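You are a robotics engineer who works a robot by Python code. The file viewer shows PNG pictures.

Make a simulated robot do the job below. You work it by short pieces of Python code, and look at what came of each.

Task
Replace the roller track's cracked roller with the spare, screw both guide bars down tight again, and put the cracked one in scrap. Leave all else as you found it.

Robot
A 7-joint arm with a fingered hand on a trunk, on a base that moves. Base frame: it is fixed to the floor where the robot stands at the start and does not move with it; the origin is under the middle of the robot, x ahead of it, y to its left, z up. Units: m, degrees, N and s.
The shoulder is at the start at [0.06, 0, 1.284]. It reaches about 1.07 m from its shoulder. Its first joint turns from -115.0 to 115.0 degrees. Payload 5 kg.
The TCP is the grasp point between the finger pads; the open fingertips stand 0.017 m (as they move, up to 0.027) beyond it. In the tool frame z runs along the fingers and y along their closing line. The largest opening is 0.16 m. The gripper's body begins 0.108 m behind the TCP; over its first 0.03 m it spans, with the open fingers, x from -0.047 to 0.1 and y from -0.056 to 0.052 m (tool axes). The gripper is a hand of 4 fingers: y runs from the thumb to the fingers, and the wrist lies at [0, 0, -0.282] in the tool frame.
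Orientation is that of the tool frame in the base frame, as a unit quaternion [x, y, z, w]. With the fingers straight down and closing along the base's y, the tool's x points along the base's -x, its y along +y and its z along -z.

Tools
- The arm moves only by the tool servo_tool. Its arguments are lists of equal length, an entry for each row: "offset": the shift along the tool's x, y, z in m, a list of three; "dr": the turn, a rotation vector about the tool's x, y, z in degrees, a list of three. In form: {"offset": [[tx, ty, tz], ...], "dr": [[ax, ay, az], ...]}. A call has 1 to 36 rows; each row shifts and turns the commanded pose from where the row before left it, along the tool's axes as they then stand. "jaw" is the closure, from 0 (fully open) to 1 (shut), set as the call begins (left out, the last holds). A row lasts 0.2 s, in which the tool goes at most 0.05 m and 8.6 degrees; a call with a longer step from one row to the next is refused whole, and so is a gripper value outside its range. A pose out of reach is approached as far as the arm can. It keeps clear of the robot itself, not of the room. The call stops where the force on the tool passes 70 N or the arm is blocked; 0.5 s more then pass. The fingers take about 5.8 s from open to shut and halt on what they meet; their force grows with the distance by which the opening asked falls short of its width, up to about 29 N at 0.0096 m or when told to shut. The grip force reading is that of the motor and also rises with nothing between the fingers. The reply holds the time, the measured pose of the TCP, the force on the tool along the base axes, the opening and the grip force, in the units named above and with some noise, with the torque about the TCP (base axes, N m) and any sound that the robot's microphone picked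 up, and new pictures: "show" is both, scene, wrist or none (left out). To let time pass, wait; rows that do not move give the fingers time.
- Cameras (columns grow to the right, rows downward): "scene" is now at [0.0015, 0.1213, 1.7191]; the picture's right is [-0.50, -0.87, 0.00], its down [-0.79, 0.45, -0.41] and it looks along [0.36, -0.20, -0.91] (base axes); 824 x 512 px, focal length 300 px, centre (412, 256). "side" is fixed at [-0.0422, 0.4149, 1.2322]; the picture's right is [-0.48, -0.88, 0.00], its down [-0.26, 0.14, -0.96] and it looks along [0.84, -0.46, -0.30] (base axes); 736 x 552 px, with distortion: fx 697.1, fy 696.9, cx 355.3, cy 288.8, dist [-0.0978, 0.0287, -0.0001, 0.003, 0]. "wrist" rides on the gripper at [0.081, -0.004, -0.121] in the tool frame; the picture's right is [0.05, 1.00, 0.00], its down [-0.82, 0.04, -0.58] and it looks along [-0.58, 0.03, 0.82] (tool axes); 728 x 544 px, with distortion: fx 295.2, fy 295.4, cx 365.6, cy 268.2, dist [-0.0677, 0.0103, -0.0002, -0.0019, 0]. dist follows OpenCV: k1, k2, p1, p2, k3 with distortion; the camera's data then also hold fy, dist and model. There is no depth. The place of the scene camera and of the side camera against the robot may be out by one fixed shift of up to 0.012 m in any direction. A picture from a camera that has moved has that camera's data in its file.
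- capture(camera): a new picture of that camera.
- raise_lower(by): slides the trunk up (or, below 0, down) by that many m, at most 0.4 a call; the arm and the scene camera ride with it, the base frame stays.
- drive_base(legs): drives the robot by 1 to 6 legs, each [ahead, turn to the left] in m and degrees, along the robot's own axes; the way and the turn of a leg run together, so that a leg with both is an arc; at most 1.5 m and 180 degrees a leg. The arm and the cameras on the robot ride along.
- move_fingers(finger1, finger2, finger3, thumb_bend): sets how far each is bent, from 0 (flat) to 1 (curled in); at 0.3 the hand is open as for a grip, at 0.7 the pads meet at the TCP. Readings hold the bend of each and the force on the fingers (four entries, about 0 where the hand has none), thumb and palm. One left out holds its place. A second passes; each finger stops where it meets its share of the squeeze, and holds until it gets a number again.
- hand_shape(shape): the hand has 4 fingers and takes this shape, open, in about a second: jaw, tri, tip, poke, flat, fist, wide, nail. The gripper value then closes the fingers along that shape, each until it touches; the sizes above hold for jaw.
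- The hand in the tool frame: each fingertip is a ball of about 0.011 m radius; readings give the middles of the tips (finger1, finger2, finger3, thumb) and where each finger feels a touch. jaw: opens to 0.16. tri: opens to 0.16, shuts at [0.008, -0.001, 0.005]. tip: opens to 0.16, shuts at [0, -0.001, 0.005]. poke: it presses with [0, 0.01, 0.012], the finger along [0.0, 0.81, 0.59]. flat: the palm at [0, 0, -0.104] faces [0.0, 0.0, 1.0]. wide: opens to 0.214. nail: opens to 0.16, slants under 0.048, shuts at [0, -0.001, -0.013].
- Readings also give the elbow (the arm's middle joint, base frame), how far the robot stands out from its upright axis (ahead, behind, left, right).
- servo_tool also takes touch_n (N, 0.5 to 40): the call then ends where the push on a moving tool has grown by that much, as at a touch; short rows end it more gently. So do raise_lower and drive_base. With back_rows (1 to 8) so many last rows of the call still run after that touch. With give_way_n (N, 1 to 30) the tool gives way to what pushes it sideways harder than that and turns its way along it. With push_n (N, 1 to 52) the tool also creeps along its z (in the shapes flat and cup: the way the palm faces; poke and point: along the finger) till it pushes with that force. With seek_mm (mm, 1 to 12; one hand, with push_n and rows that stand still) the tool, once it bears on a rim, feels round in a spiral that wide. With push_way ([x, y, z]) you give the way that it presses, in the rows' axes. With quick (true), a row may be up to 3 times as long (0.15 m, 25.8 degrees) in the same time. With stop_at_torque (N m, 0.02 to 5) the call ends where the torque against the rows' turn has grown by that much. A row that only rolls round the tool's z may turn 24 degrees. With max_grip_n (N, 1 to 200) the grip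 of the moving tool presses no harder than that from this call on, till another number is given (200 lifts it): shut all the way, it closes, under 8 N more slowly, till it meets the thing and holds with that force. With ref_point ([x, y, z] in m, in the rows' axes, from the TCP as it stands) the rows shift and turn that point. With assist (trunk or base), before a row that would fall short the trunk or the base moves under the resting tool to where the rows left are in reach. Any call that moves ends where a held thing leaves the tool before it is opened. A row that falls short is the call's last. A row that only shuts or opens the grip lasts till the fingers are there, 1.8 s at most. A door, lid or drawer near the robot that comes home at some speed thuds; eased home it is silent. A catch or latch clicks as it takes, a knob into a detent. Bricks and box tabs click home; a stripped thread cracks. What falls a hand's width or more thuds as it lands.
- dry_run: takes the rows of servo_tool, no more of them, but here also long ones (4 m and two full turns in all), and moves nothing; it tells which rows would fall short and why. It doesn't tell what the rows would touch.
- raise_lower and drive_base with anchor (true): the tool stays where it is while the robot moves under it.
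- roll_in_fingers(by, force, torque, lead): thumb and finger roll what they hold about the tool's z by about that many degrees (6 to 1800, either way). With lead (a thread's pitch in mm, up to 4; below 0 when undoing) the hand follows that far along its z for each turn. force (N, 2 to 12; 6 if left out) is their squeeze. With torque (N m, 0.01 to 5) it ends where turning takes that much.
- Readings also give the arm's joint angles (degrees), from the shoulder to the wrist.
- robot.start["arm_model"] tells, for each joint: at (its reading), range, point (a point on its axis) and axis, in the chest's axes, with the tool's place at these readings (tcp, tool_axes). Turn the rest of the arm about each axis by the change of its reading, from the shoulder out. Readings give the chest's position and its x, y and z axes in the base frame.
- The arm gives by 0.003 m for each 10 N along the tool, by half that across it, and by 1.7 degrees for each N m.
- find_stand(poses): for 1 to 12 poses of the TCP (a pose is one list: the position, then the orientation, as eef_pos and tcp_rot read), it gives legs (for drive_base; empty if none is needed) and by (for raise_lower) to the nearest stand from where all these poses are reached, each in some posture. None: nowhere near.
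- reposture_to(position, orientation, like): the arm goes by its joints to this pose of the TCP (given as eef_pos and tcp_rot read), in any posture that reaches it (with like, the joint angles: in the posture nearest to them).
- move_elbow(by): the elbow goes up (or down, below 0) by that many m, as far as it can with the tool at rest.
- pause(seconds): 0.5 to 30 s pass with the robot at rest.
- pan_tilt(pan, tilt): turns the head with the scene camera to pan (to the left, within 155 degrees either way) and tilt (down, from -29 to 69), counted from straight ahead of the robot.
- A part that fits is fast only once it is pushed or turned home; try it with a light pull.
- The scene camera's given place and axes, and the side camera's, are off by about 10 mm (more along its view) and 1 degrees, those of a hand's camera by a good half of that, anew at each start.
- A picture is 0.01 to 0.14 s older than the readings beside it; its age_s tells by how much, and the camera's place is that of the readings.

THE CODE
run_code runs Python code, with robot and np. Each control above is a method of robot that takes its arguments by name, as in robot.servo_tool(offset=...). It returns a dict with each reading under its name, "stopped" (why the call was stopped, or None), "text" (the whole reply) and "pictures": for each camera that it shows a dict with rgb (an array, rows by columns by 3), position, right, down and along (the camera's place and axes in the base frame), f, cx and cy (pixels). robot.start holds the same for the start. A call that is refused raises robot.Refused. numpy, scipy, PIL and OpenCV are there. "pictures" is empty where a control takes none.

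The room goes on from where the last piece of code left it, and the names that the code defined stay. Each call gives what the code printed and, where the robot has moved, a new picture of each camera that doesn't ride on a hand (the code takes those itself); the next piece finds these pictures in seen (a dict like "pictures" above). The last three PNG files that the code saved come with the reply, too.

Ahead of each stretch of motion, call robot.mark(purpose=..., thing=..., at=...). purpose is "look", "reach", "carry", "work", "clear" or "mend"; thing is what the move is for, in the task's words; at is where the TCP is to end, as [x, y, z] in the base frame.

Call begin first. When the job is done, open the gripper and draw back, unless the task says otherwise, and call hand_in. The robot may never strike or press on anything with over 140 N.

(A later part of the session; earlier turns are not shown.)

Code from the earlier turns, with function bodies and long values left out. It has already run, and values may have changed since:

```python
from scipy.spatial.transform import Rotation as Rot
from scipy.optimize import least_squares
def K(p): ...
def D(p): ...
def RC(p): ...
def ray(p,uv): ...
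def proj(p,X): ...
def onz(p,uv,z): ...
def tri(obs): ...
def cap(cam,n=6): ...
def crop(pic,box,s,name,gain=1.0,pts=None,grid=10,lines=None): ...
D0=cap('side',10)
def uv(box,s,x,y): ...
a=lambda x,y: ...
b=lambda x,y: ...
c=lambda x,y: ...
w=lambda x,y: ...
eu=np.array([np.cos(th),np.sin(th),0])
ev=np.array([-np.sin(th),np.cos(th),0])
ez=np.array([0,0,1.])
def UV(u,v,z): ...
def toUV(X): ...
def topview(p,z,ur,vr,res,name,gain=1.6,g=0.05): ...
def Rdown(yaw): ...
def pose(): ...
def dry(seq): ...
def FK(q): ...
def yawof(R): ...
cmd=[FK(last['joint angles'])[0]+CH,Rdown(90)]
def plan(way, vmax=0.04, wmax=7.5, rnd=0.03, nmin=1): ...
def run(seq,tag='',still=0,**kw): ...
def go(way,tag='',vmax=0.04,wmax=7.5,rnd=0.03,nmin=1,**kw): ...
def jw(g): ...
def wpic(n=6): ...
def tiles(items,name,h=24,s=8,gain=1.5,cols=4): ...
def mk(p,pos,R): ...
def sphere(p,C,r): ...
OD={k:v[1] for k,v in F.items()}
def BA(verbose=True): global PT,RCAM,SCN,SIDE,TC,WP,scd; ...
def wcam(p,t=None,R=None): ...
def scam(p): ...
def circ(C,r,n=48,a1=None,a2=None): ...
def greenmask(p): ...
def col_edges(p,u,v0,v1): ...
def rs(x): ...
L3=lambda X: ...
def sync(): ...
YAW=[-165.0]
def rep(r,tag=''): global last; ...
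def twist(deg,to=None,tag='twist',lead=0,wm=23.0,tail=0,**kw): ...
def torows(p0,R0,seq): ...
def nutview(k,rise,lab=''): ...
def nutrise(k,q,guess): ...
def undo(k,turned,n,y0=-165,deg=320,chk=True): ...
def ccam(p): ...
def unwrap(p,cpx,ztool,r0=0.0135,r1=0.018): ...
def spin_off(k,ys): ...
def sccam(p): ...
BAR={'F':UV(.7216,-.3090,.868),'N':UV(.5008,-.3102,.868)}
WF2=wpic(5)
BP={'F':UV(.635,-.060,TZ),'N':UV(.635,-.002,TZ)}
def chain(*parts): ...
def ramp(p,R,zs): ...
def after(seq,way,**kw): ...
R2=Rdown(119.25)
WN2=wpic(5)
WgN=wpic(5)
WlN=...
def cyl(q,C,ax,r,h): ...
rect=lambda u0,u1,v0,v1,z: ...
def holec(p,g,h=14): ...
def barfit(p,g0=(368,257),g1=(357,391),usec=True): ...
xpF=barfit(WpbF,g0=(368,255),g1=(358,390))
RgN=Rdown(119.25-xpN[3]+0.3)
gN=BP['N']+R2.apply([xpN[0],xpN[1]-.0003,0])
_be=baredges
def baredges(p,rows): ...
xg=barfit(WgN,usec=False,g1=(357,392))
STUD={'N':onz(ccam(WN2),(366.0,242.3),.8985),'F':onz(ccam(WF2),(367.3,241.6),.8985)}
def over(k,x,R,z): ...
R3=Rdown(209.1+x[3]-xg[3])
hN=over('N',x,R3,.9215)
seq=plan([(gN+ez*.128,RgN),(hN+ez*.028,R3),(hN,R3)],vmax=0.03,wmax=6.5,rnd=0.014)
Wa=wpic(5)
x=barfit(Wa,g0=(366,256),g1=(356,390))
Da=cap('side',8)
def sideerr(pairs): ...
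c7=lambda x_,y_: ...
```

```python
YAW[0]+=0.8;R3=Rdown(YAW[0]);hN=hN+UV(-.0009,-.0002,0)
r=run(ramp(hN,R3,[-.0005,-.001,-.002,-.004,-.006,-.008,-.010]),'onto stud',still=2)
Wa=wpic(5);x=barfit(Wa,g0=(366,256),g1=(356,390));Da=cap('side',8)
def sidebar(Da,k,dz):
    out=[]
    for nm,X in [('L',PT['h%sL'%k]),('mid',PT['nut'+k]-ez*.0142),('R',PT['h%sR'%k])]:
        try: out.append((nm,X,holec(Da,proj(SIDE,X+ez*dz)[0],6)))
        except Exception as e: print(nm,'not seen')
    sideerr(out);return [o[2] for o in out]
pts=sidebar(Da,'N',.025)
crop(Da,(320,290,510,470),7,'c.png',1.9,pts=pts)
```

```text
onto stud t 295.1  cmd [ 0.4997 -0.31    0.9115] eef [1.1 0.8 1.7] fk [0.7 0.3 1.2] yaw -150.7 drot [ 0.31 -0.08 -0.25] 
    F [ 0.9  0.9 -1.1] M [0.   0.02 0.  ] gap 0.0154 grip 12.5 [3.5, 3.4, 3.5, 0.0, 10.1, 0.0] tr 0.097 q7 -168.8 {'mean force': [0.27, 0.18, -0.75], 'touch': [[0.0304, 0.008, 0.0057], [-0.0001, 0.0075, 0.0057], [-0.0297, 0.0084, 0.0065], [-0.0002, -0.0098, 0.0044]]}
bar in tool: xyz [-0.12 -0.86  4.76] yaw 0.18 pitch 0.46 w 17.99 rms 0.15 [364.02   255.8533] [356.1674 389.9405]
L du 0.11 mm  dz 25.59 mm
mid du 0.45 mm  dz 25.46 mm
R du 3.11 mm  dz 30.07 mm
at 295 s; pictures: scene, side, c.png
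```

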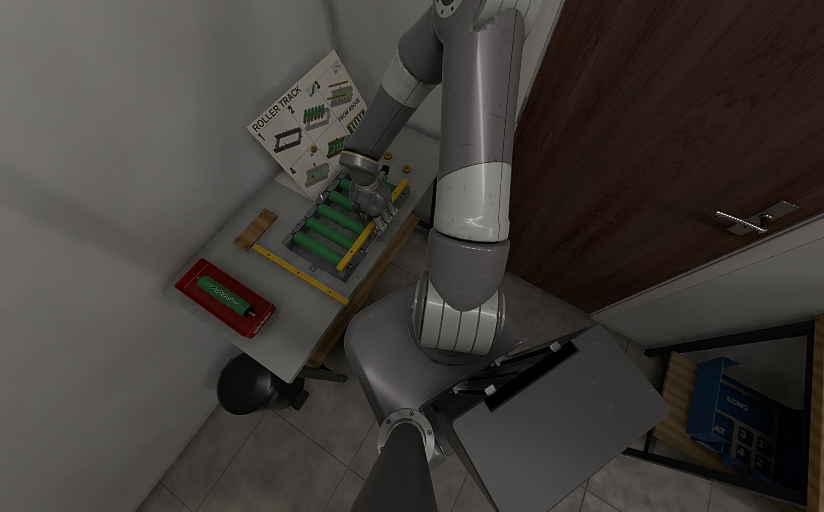

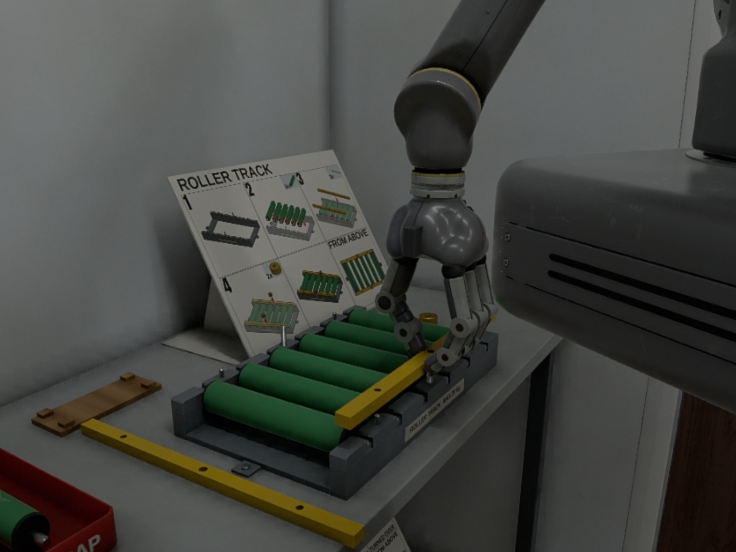

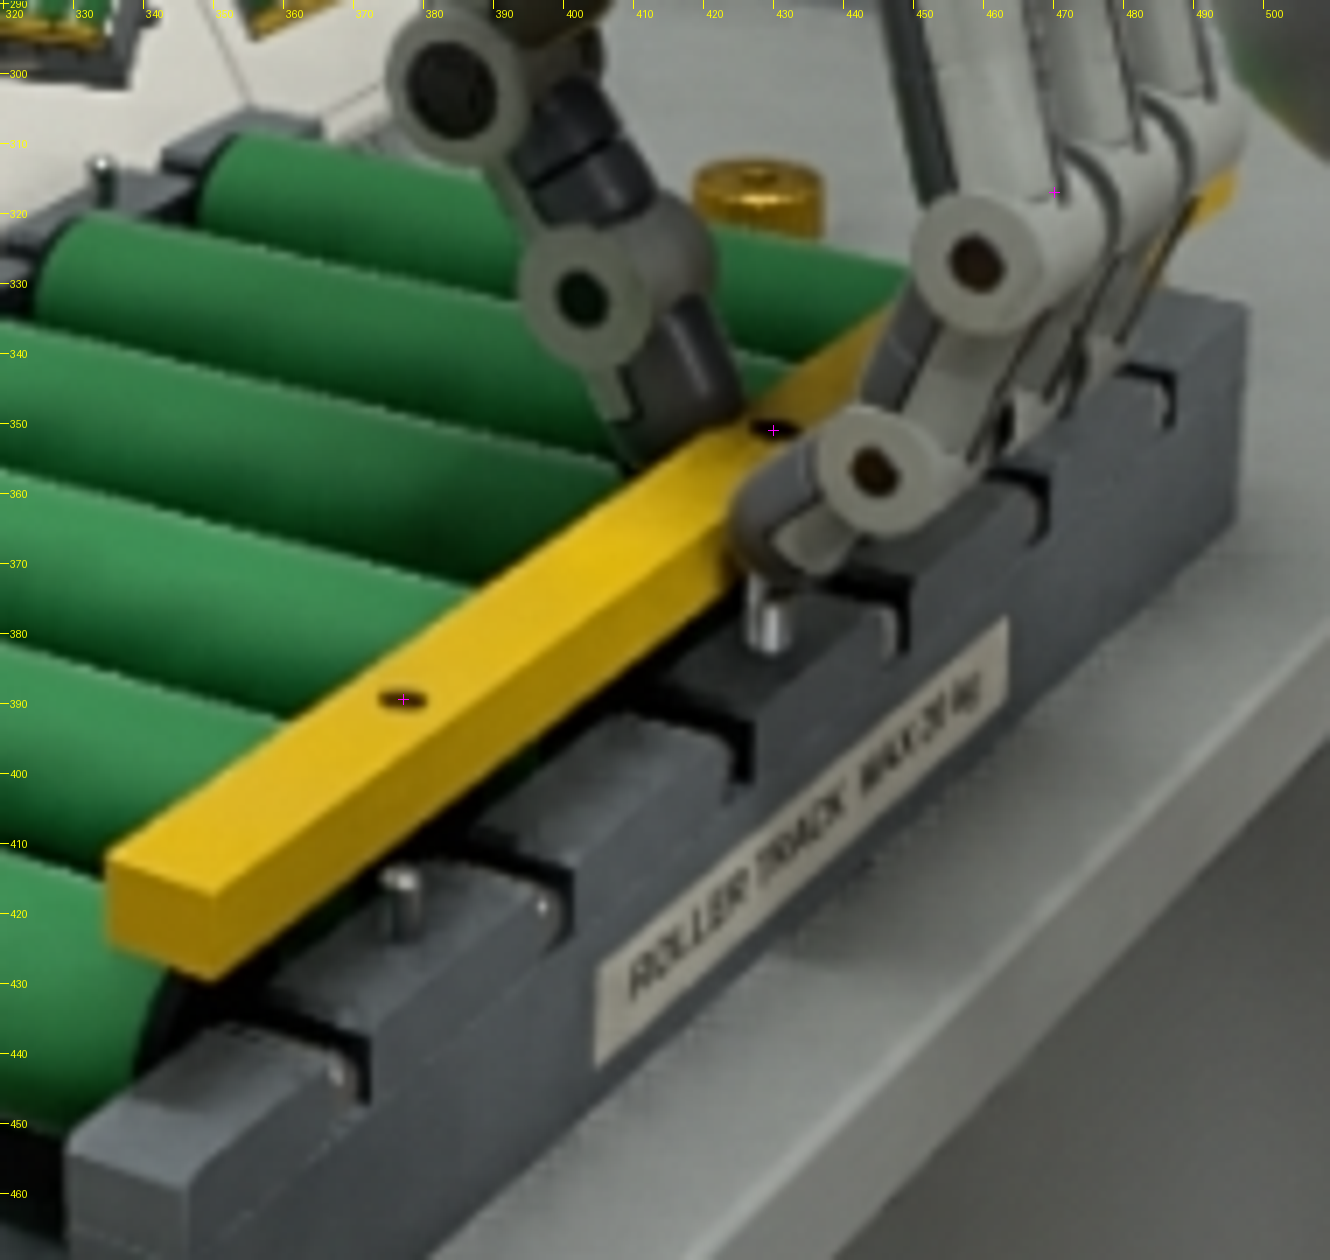

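```python
p=cmd[0].copy()
r=run(ramp(p,R3,[-.003,-.007,-.011,-.014,-.016,-.018,-.020]),'pins')
if not r['stopped'] and r['wrist_force'][2]<1.5:
    r=run(ramp(p,R3,[-.022,-.024,-.0255,-.0265]),'seat',still=2)
Wa=wpic(5);Da=cap('side',8)
pts=sidebar(Da,'N',.0)
crop(Da,(320,290,510,470),7,'c.png',1.9,pts=pts)
```

```text
pins t 296.9  cmd [ 0.4997 -0.31    0.8915] eef [ 0.5 -0.4  0.3] fk [1.6 0.1 1.5] yaw -150.7 drot [ 0.31 -0.08 -0.25] 
    F [-0.8  0.1 -1.3] M [-0.03  0.02  0.03] gap 0.0144 grip 13.0 [3.0, 3.2, 4.0, 0.0, 10.0, 0.1] tr 0.097 q7 -165.6 {'touch': [[0.0299, 0.008, 0.0062], [-0.0005, 0.0078, 0.0055], [-0.0297, 0.0075, 0.0057], [-0.0003, -0.0097, 0.0041]]}
seat t 298.2  cmd [ 0.4997 -0.31    0.885 ] eef [ 1.4 -0.6  2.5] fk [0.5 0.2 2.6] yaw -150.7 drot [ 0.31 -0.08 -0.25] 
    F [ 0.1 -0.3  1.8] M [ 0.   -0.01  0.02] gap 0.0143 grip 13.5 [3.2, 3.2, 4.1, 0.0, 10.5, 0.0] tr 0.097 q7 -164.9 {'mean force': [0.01, 0.29, 1.43], 'touch': [[0.0295, 0.0082, 0.0064], [-0.0002, 0.0079, 0.0061], [-0.0304, 0.0079, 0.0056], [0.0003, -0.0097, 0.0041]]}
L du 0.22 mm  dz 0.33 mm
mid du -0.50 mm  dz 1.03 mm
R du -2.90 mm  dz 2.20 mm
at 298 s; pictures: scene, side, c.png
```

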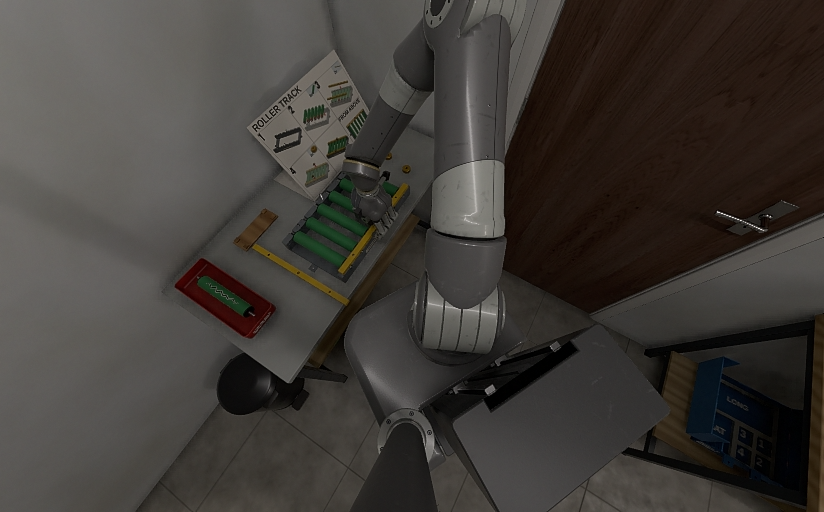

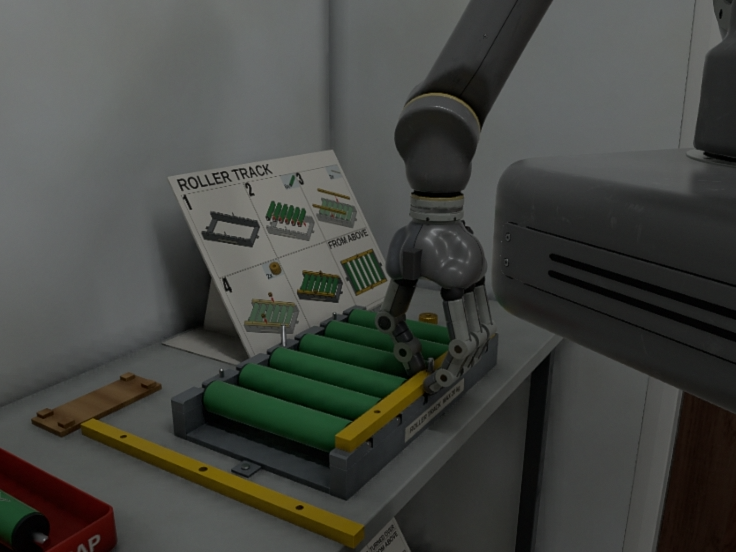

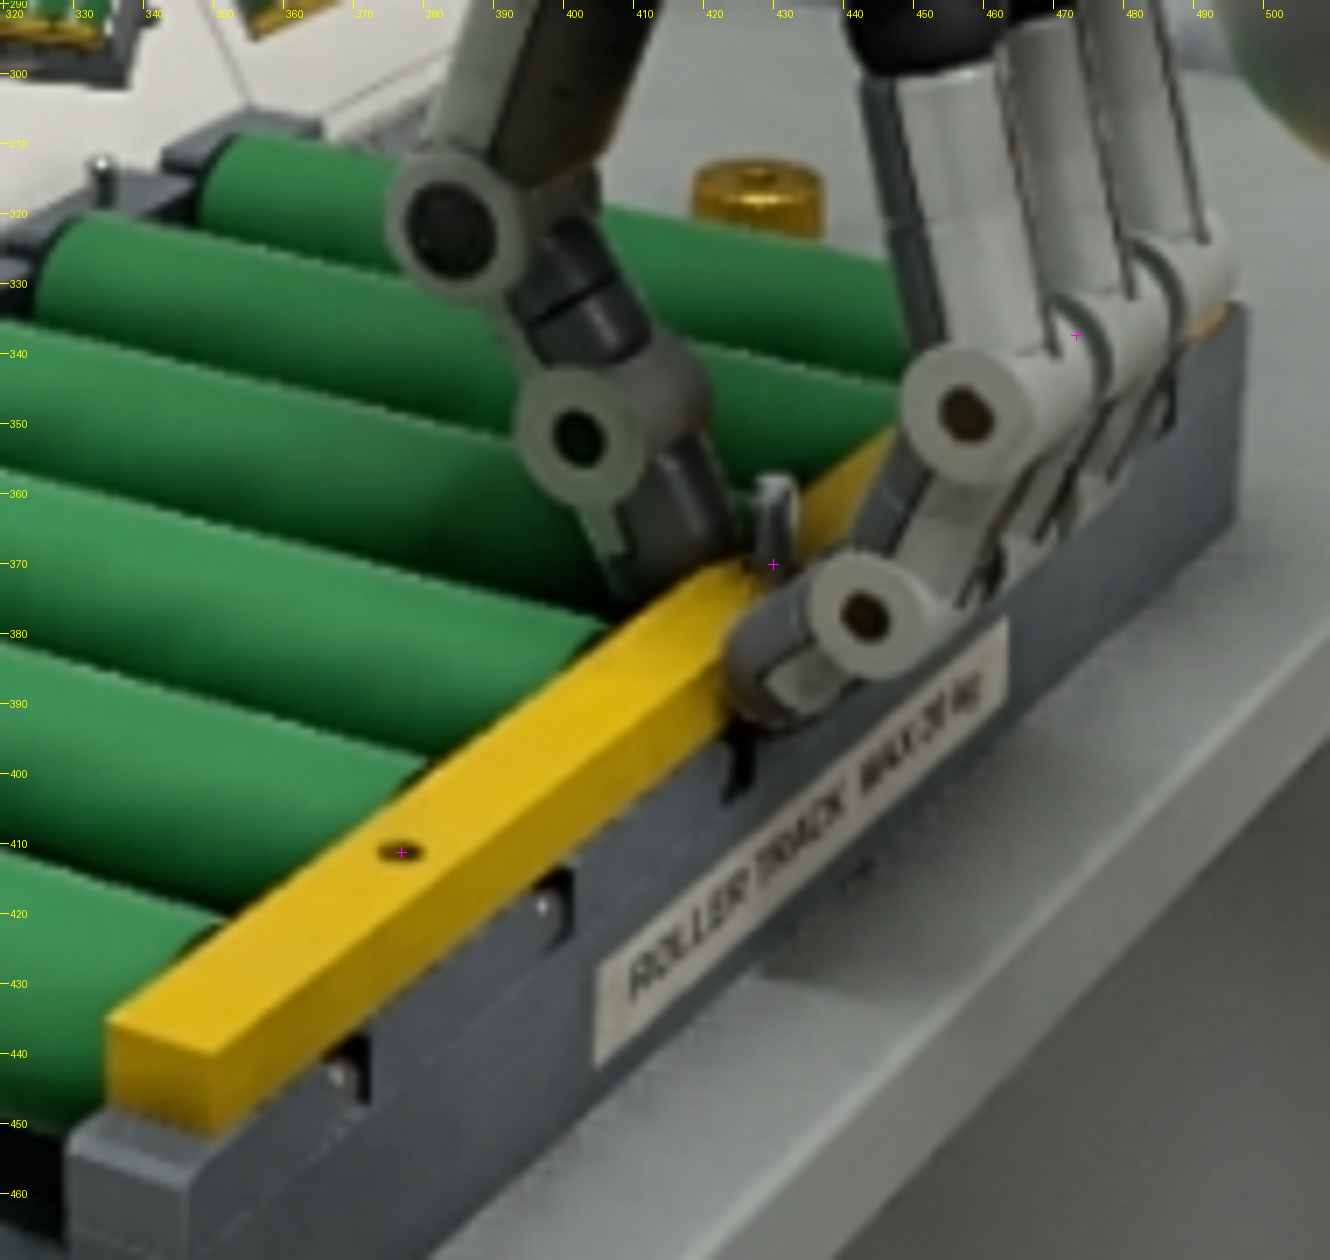

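```python
robot.mark(purpose='clear',thing='near guide bar',at=L3(cmd[0]+ez*.06))
run([tuple(cmd)],'open',jaw=jw(0.028))
RgF=Rdown(119.25-xpF[3]+0.1);gF=BP['F']+R2.apply([xpF[0],xpF[1],0])
robot.mark(purpose='reach',thing='far guide bar',at=L3(gF+ez*.016))
p=cmd[0].copy()
seq=plan([(p+ez*.068,R3),(gF+ez*.128,RgF),(gF+ez*.025,RgF)],vmax=0.04,wmax=8,rnd=0.018)+ramp(gF,RgF,[.019,.0165,.0158])
r=run(seq,'to bar',still=2)
Wa=wpic(4);x=barfit(Wa,g0=(368,256),g1=(358,390))
if not r['stopped'] and abs(x[0])<.003 and abs(x[1])<.002 and x[2]<.0062:
    run([tuple(cmd)],'grip',jaw=jw(0.008),max_grip_n=13)
    robot.mark(purpose='carry',thing='far guide bar',at=L3(BAR['F']+ez*.02))
    r=run(ramp(gF,RgF,[.018,.023,.030]),'lift')
    Wa=wpic(4);x=barfit(Wa,g0=(368,256),g1=(357,390))
Da=cap('side')
crop(Wa,(164,0,564,450),2.5,'a.png',1.4,grid=50);crop(Da,(320,290,510,470),7,'c.png',1.9,pts=sidebar(Da,'N',0))
```

```text
open t 299.4  cmd [ 0.4997 -0.31    0.885 ] eef [0.3 0.8 0.7] fk [ 0.2 -0.   1.4] yaw -150.7 drot [ 0.31 -0.08 -0.25] 
    F [-0.4  1.   0.1] M [ 0.    0.01 -0.01] gap 0.0273 grip 0.1 [0.1, 0.1, 0.0, 0.0, 0.2, 0.1] tr 0.097 q7 -164.6 {'mean force': [0.12, -0.1, 0.83]}
to bar t 304.1  cmd [ 0.6349 -0.0597  0.8358] eef [1.1 0.5 3.3] fk [1.6 0.4 3.3] yaw 119.3 drot [ 0.    0.   -0.21] 
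    F [ 0.1 -0.5  3.1] M [-0.07 -0.02  0.02] gap 0.0277 grip 0.0 [0.0, 0.0, 0.4, 0.0, 2.3, 0.0] tr 0.097 q7 -54.1 {'mean force': [-0.28, -0.77, 3.15], 'touch': [None, None, [-0.0309, 0.0234, 0.019], [0.0, -0.0296, 0.0193]]}
bar in tool: xyz [0.55 0.06 5.6 ] yaw -0.05 pitch 0.03 w 18.03 rms 0.07 [367.5436 254.0586] [357.9063 389.5048]
grip t 305.5  cmd [ 0.6349 -0.0597  0.8358] eef [1.2 0.6 3. ] fk [1.  0.8 2.8] yaw 119.3 drot [ 0.    0.   -0.21] 
    F [ 0.3 -0.4  1.6] M [-0.   -0.01  0.02] gap 0.0147 grip 13.0 [3.2, 5.1, 3.3, 0.0, 11.5, 0.1] tr 0.097 q7 -54.2 {'mean force': [0.32, -0.65, 2.82], 'touch': [[0.0303, 0.008, 0.0058], [-0.0004, 0.0097, 0.0079], [-0.0312, 0.0081, 0.0056], [-0.0006, -0.0108, 0.0043]]}
lift t 306.5  cmd [ 0.6349 -0.0597  0.85  ] eef [ 0.4 -0.9  1.9] fk [-0.5 -0.3  2. ] yaw 119.3 drot [ 0.11 -0.03 -0.21] 
    F [ 0.2 -0.5 -1.8] M [-0.03  0.01  0.03] gap 0.0146 grip 13.3 [3.6, 4.1, 3.4, 0.0, 11.1, 0.0] tr 0.097 q7 -55.3 {'touch': [[0.0304, 0.0079, 0.0057], [-0.0002, 0.0071, 0.0062], [-0.0306, 0.0082, 0.0066], [-0.0004, -0.0112, 0.0038]]}
bar in tool: xyz [ 0.37 -1.63  5.43] yaw -0.99 pitch -0.15 w 18.05 rms 0.24 [364.2144 254.4079] [358.2911 390.17  ]
L du 0.34 mm  dz 0.35 mm
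mid du 1.13 mm  dz 2.84 mm
R du 0.54 mm  dz 0.13 mm
at 307 s; pictures: scene, side, a.png, c.png
```

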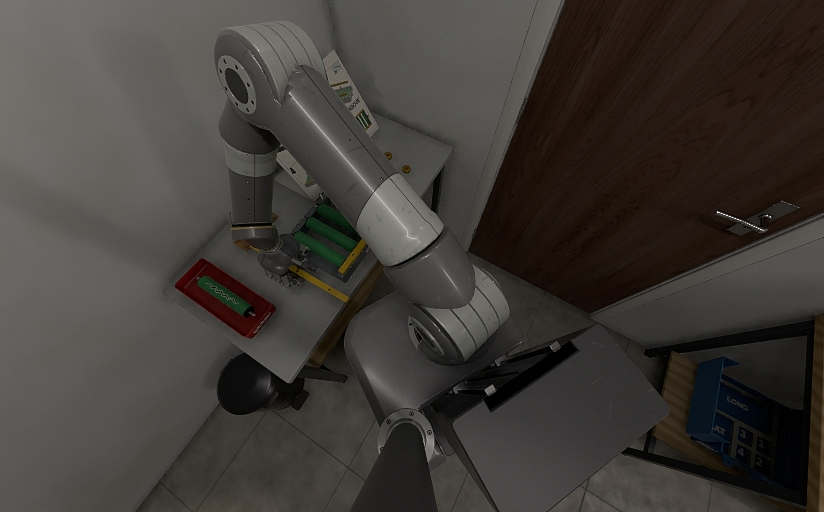

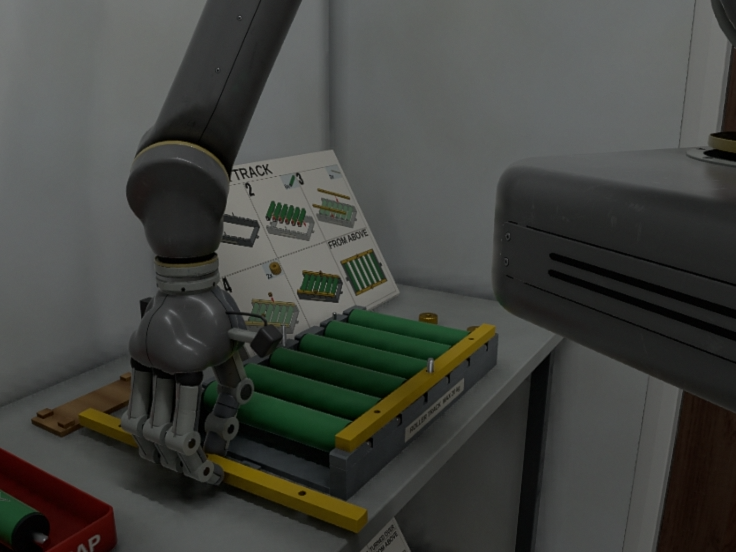

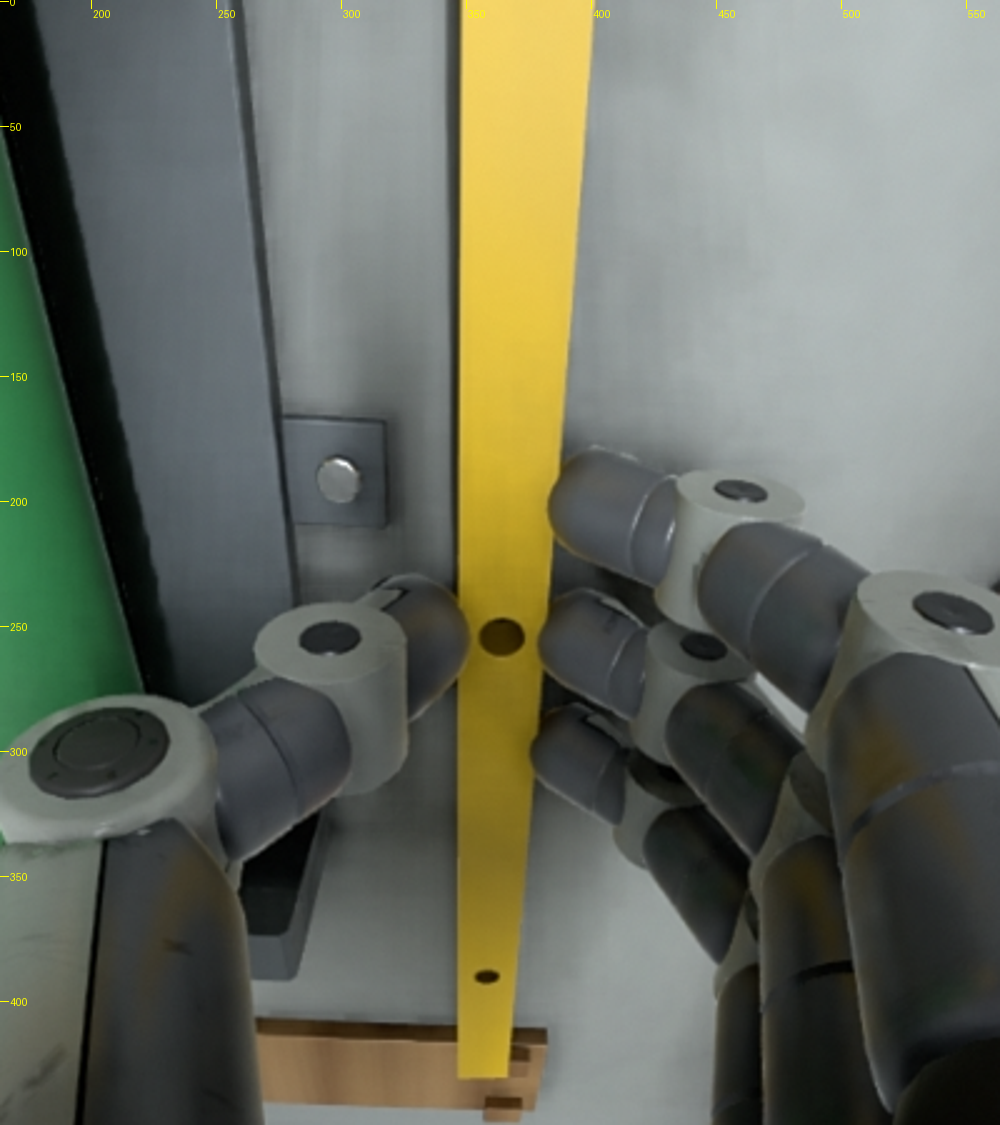

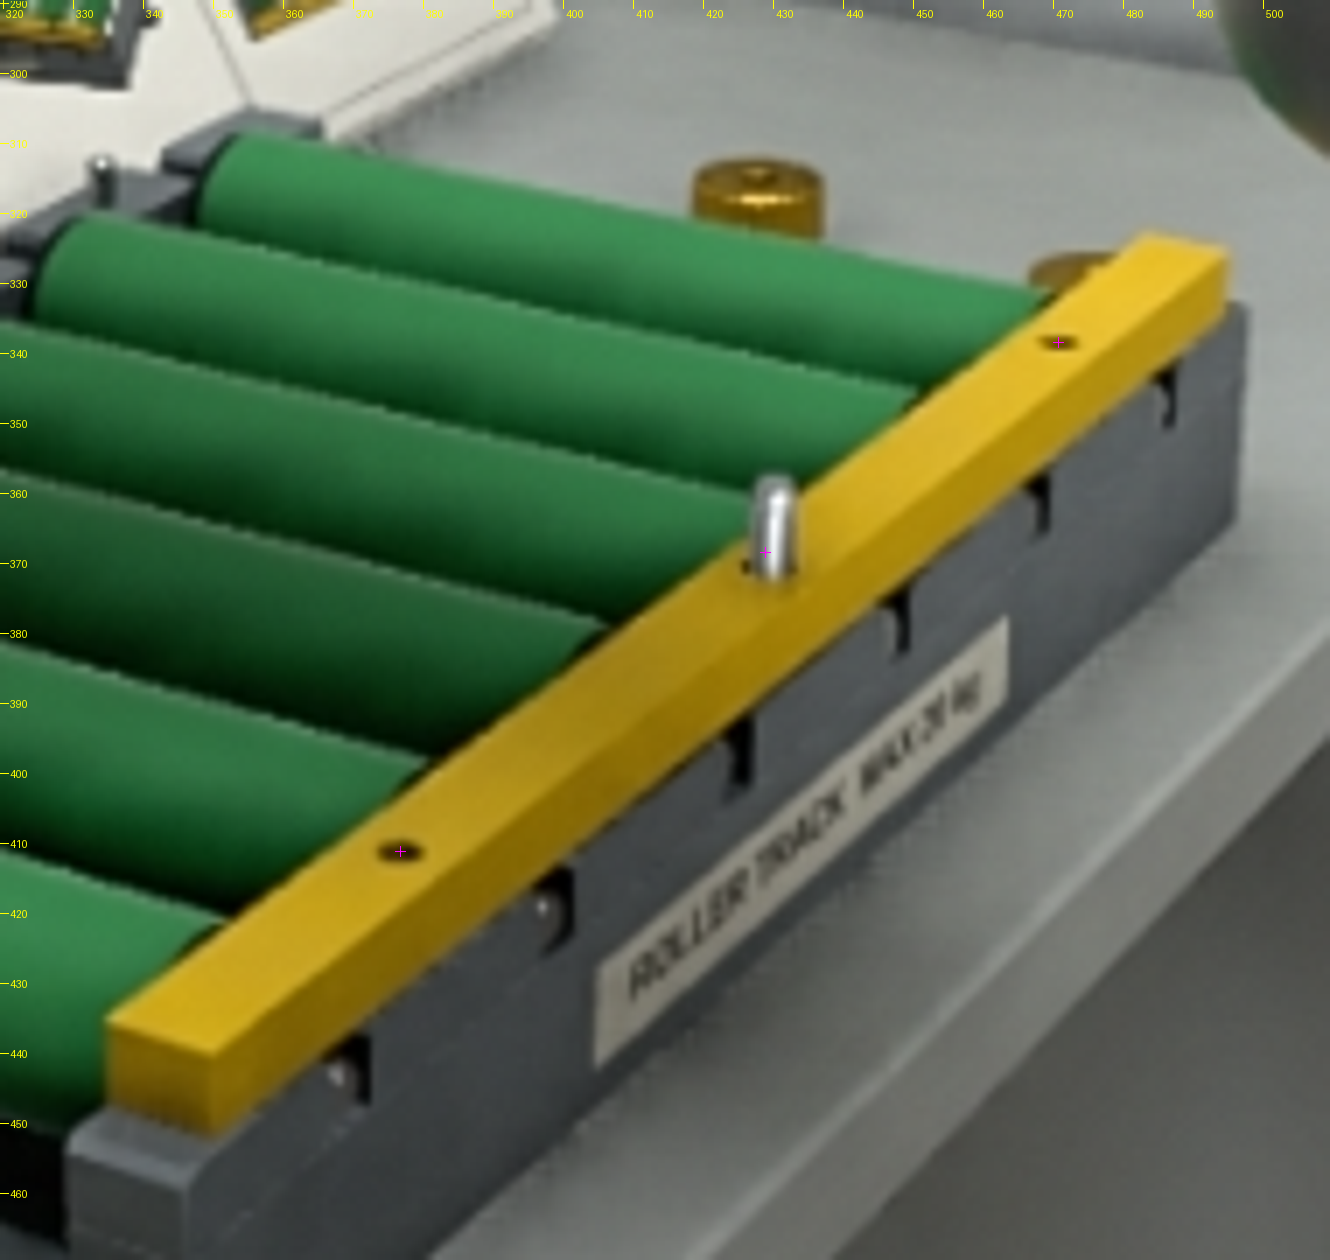

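```python
YAW[0]=29.2+x[3]-0.04;R1=Rdown(YAW[0]);hF=over('F',x,R1,.9215);print(toUV(hF),YAW)
seq=plan([(gF+ez*.13,RgF),(UV(.645,-.22,.953),Rdown(62)),(hF+ez*.028,R1),(hF,R1)],vmax=0.03,wmax=6.5,rnd=0.014)
r=run(seq,'carry')
Wa=wpic(5);x=barfit(Wa,g0=(364,255),g1=(358,390));Da=cap('side',8)
pts=sidebar(Da,'F',.035)
crop(Wa,(0,0,728,544),2,'a.png',1.3,grid=50)
crop(Da,(160,260,380,420),6,'c.png',1.9,pts=pts)
```

```text
[ 0.7233 -0.3095  0.9215] [np.float64(28.174515856154148)]
carry t 311.0  cmd [ 0.7233 -0.3095  0.9215] eef [ 0.7 -0.5  1.1] fk [1.  0.2 1.1] yaw 28.3 drot [0.1  0.06 0.13] 
    F [ 1.   0.4 -0.3] M [-0.05 -0.02  0.04] gap 0.0156 grip 13.0 [4.3, 4.7, 3.4, 0.0, 12.2, 0.1] tr 0.097 q7 -22.5 {'touch': [[0.0304, 0.0064, 0.0054], [-0.0001, 0.0063, 0.0064], [-0.031, 0.0076, 0.0061], [0.0001, -0.0111, 0.0037]]}
bar in tool: xyz [ 0.01 -1.74  4.53] yaw -1.53 pitch 0.77 w 17.95 rms 0.20 [361.6589 255.767 ] [359.4175 389.5659]
L du -1.36 mm  dz 37.44 mm
mid du -1.83 mm  dz 37.23 mm
R du 2.88 mm  dz 39.74 mm
at 311 s; pictures: scene, side, a.png, c.png
```

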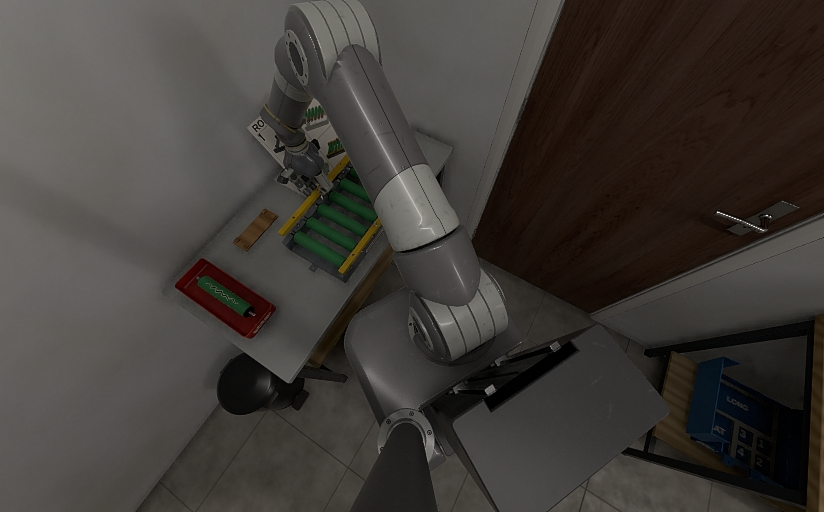

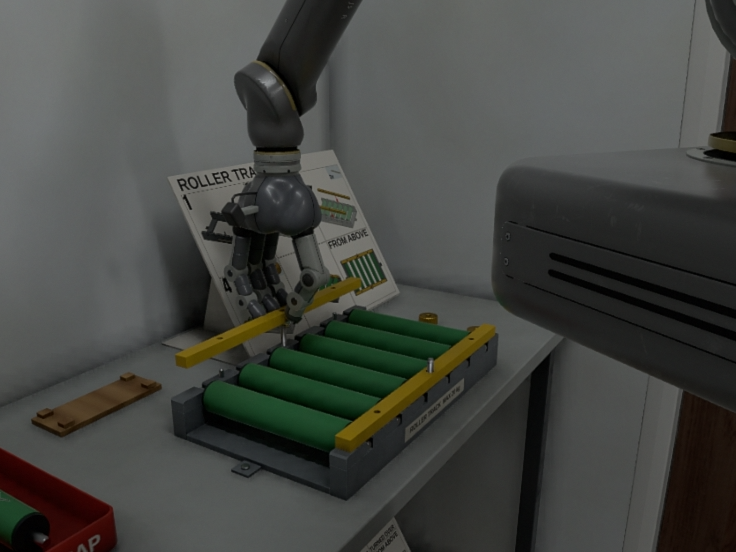

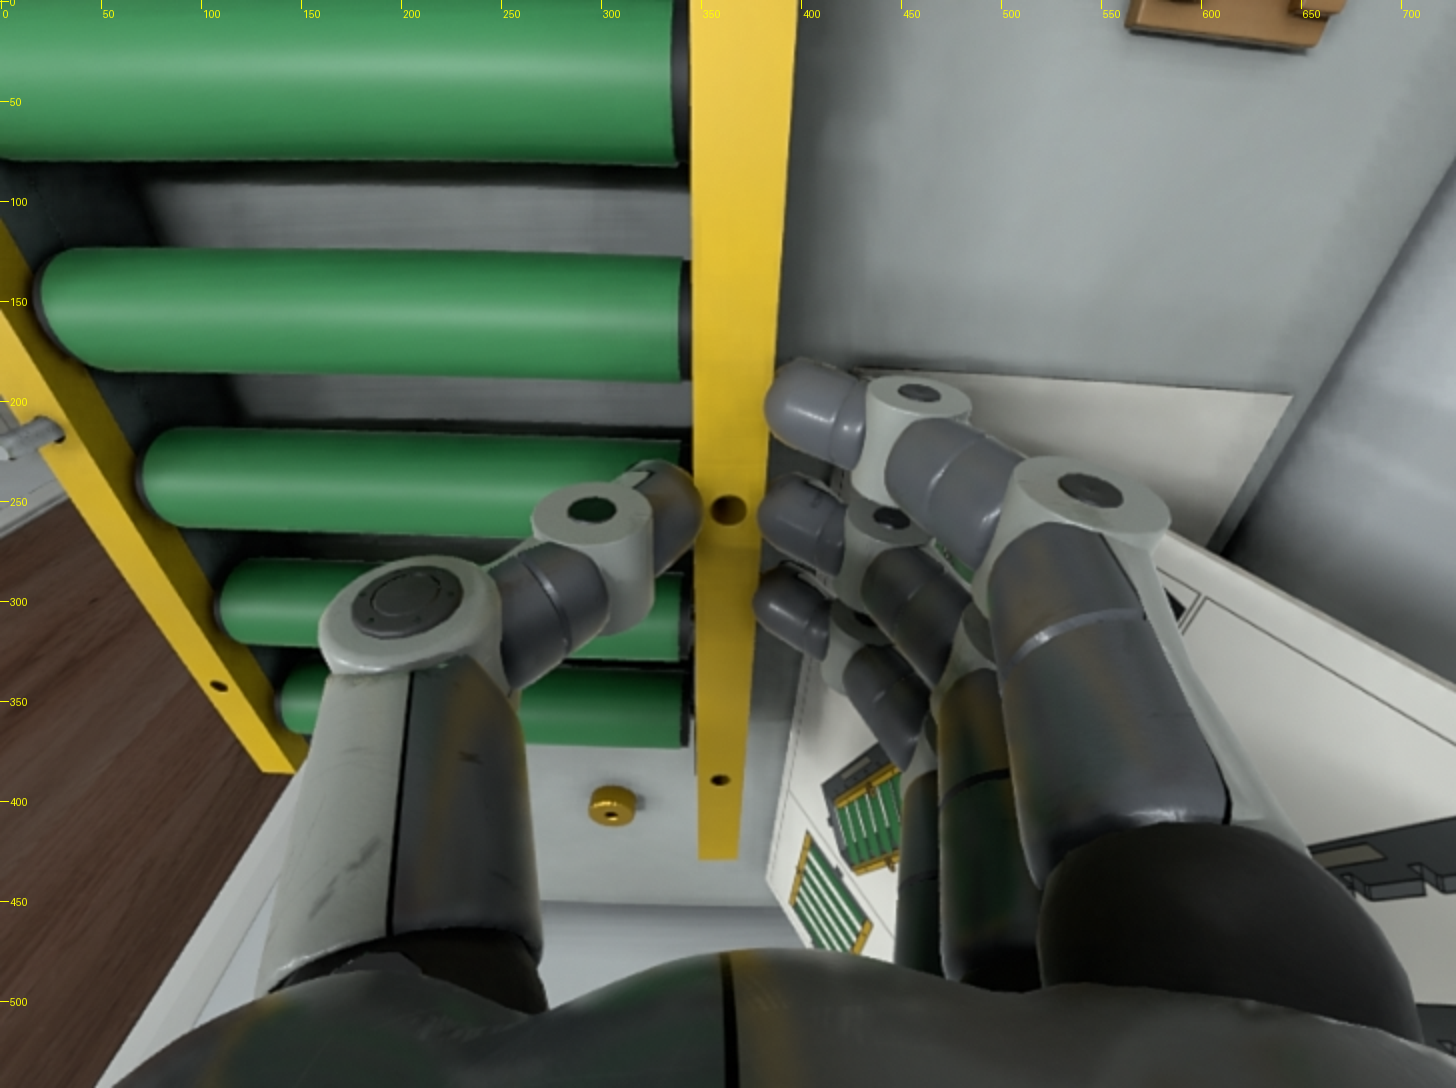

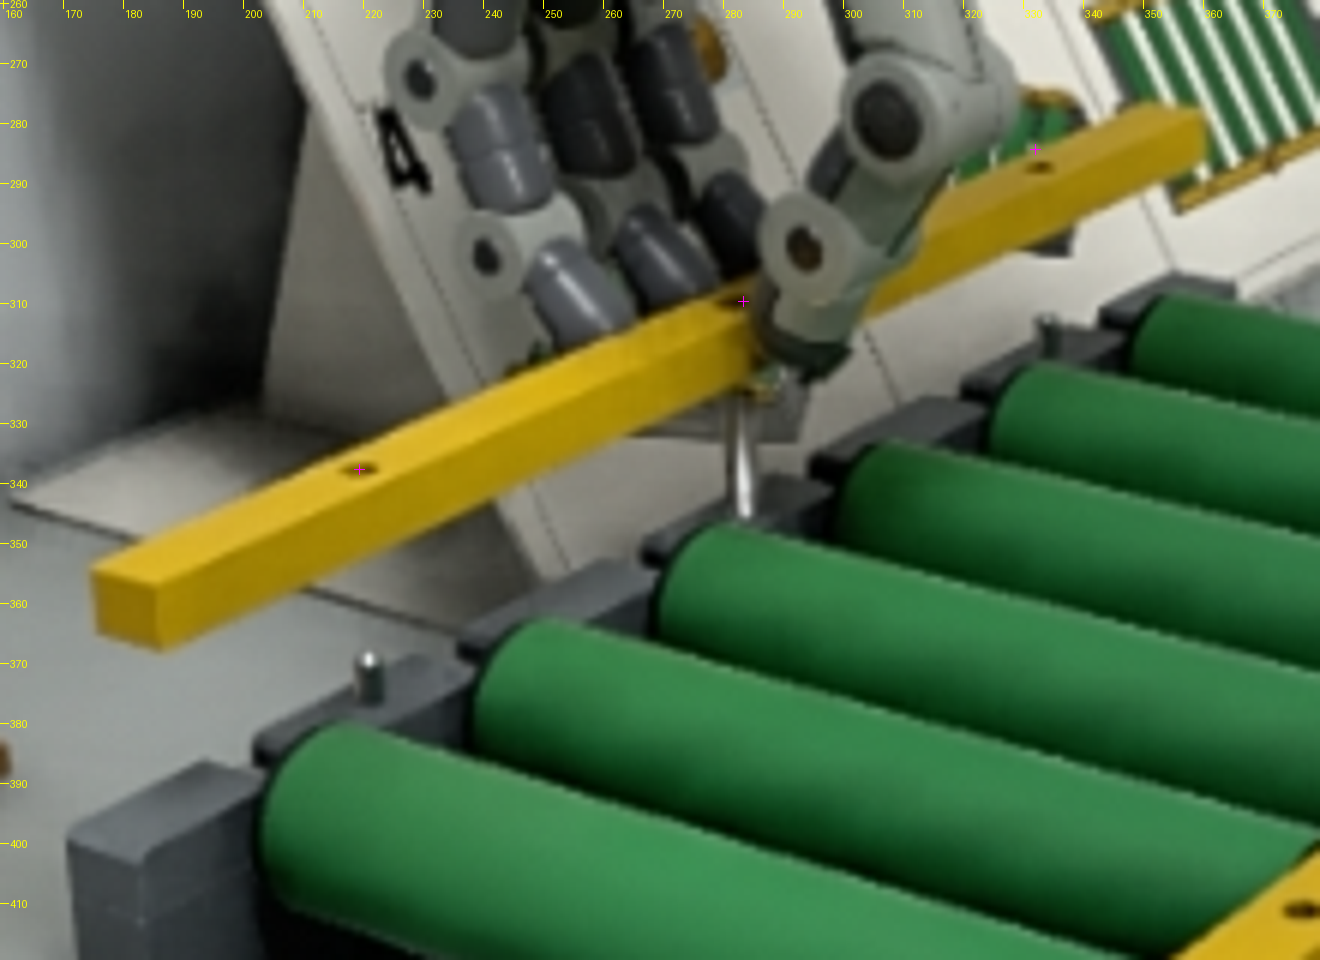

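```python
c6=lambda x_,y_:np.array(uv((160,260),6,x_,y_))
sideerr([('L',PT['hFL'],c6(358,469)),('R',PT['hFR'],c6(1040,166)),('pinL',PT['hFL'],c6(369,662)),('pinR',PT['hFR'],c6(1048,322))])
YAW[0]-=0.6;R1=Rot.from_rotvec(-eu*0.25,degrees=True)*Rdown(YAW[0])
r=run(ramp(hF,R1,[-.001,-.003,-.005,-.007,-.009,-.011,-.013,-.016]),'onto stud',still=2)
Wa=wpic(5);x=barfit(Wa,g0=(364,255),g1=(359,390),usec=False);Da=cap('side',8)
pts=[proj(SIDE,PT[k]+ez*.0205)[0] for k in ('hFL','hFR')]
pts=[holec(Da,g,h) for g,h in zip(pts,(5,3))]
sideerr([('L',PT['hFL'],pts[0]),('R',PT['hFR'],pts[1])])
crop(Da,(160,260,380,420),6,'c.png',1.9,pts=pts)
```

```text
L du -0.87 mm  dz 37.45 mm
R du 1.53 mm  dz 35.72 mm
pinL du -0.36 mm  dz -4.72 mm
pinR du -0.39 mm  dz -4.80 mm
onto stud t 313.0  cmd [ 0.7233 -0.3095  0.9055] eef [-0.  -1.   1.8] fk [ 1.  -0.9  2.1] yaw 27.6 drot [ 0.21 -0.16  0.01] 
    F [ 0.5 -0.1 -0.6] M [0.01 0.   0.02] gap 0.0156 grip 13.3 [4.1, 4.0, 3.4, 0.1, 11.5, 0.1] tr 0.097 q7 -20.8 {'mean force': [-0.87, -0.22, -1.29], 'touch': [[0.0302, 0.007, 0.005], [-0.0004, 0.0071, 0.0056], [-0.031, 0.0083, 0.0062], [0.0003, -0.0112, 0.0037]]}
bar in tool: xyz [-0.63 -1.66  4.76] yaw -1.39 pitch 0.69 w 17.99 rms 0.11 None [359.1534 389.8052]
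L du 0.31 mm  dz 20.21 mm
R du 0.41 mm  dz 24.22 mm
at 313 s; pictures: scene, side, c.png
```

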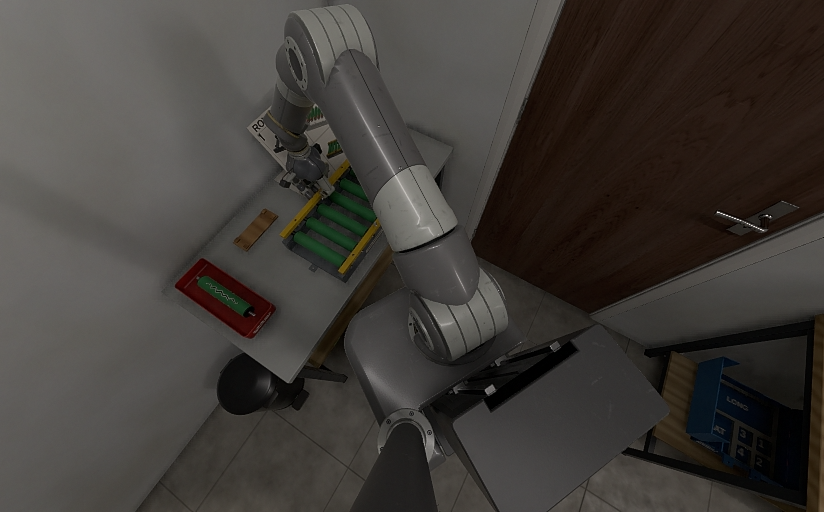

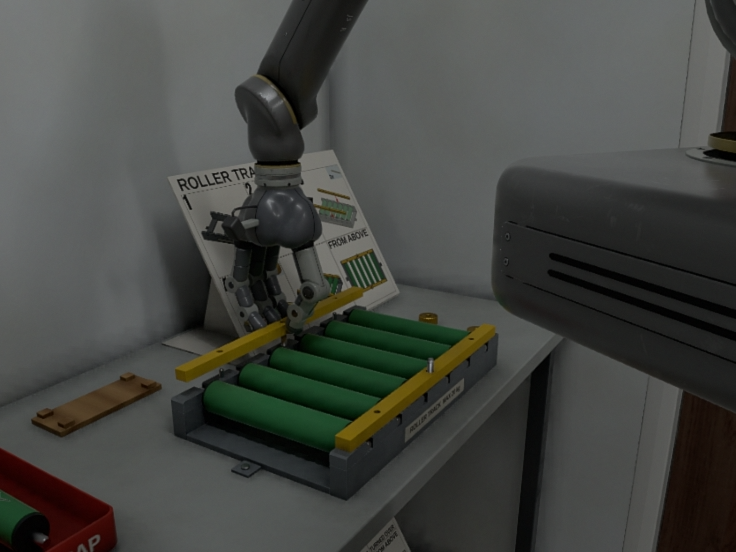

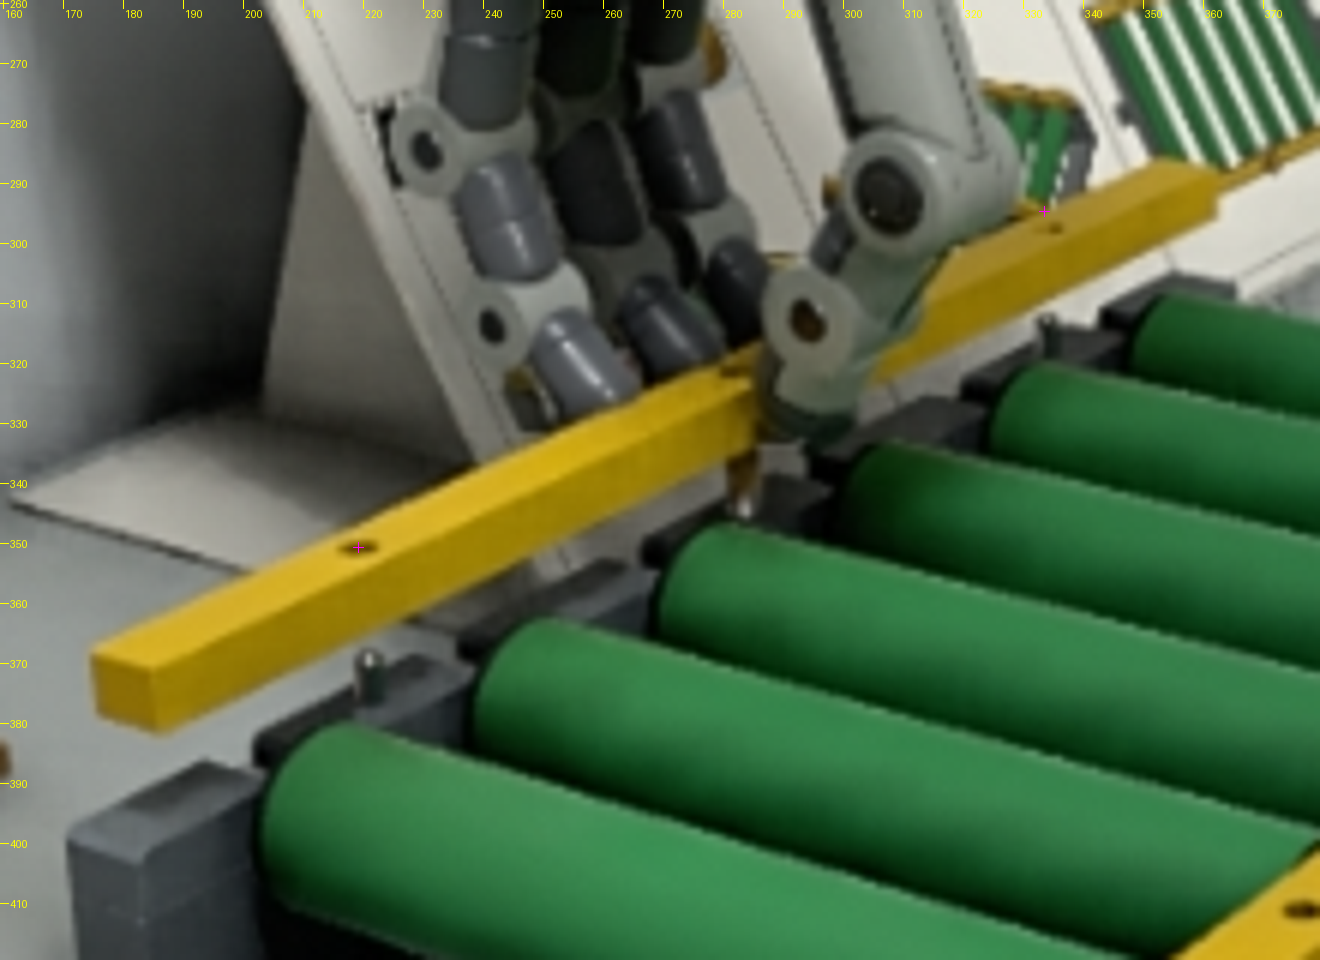

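```python
sideerr([('R',PT['hFR'],c6(1047,228))])
p=cmd[0]-eu*.0003
r=run(ramp(p,R1,[-.003,-.006,-.009,-.011,-.013,-.015]),'pins')
if not r['stopped'] and r['wrist_force'][2]<1.5:
    r=run(ramp(p,R1,[-.017,-.019,-.0207,-.0217]),'seat',still=2)
Wa=wpic(5);Da=cap('side',8)
pts=[holec(Da,proj(SIDE,PT[k])[0],h) for k,h in zip(('hFL','hFR'),(5,3))]
sideerr([('L',PT['hFL'],pts[0]),('R',PT['hFR'],pts[1])])
crop(Da,(160,260,380,420),6,'c.png',1.9,pts=[proj(SIDE,PT[k])[0] for k in ('hFL','hFR')])
```

```text
R du -0.37 mm  dz 19.92 mm
pins t 314.7  cmd [ 0.723  -0.3095  0.8905] eef [ 0.  -0.2  2.3] fk [-0.  -0.2  1.5] yaw 27.6 drot [ 0.16 -0.31  0.01] 
    F [-0.3  0.2 -1. ] M [ 0.03 -0.01 -0.01] gap 0.0156 grip 12.9 [4.0, 4.2, 3.4, 0.1, 11.4, 0.0] tr 0.097 q7 -20.3 {'touch': [[0.03, 0.0068, 0.0063], [0.0, 0.0068, 0.0064], [-0.031, 0.0084, 0.0057], [0.0002, -0.0111, 0.0035]]}
seat t 316.0  cmd [ 0.723  -0.3095  0.8838] eef [ 0.4 -0.6  3.7] fk [ 1.2 -0.5  2.5] yaw 27.6 drot [ 0.16 -0.31  0.01] 
    F [-1.   0.5  4.3] M [0.03 0.01 0.01] gap 0.0157 grip 13.0 [3.9, 4.3, 3.7, 0.1, 12.9, 0.0] tr 0.097 q7 -20.0 {'mean force': [-1.28, 0.01, 4.3], 'touch': [[0.0305, 0.0058, 0.0059], [0.0, 0.0074, 0.0062], [-0.0312, 0.0083, 0.006], [0.0004, -0.0113, 0.0036]]}
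L du 0.87 mm  dz 0.25 mm
R du 1.23 mm  dz 0.95 mm
at 316 s; pictures: scene, side, c.png
```

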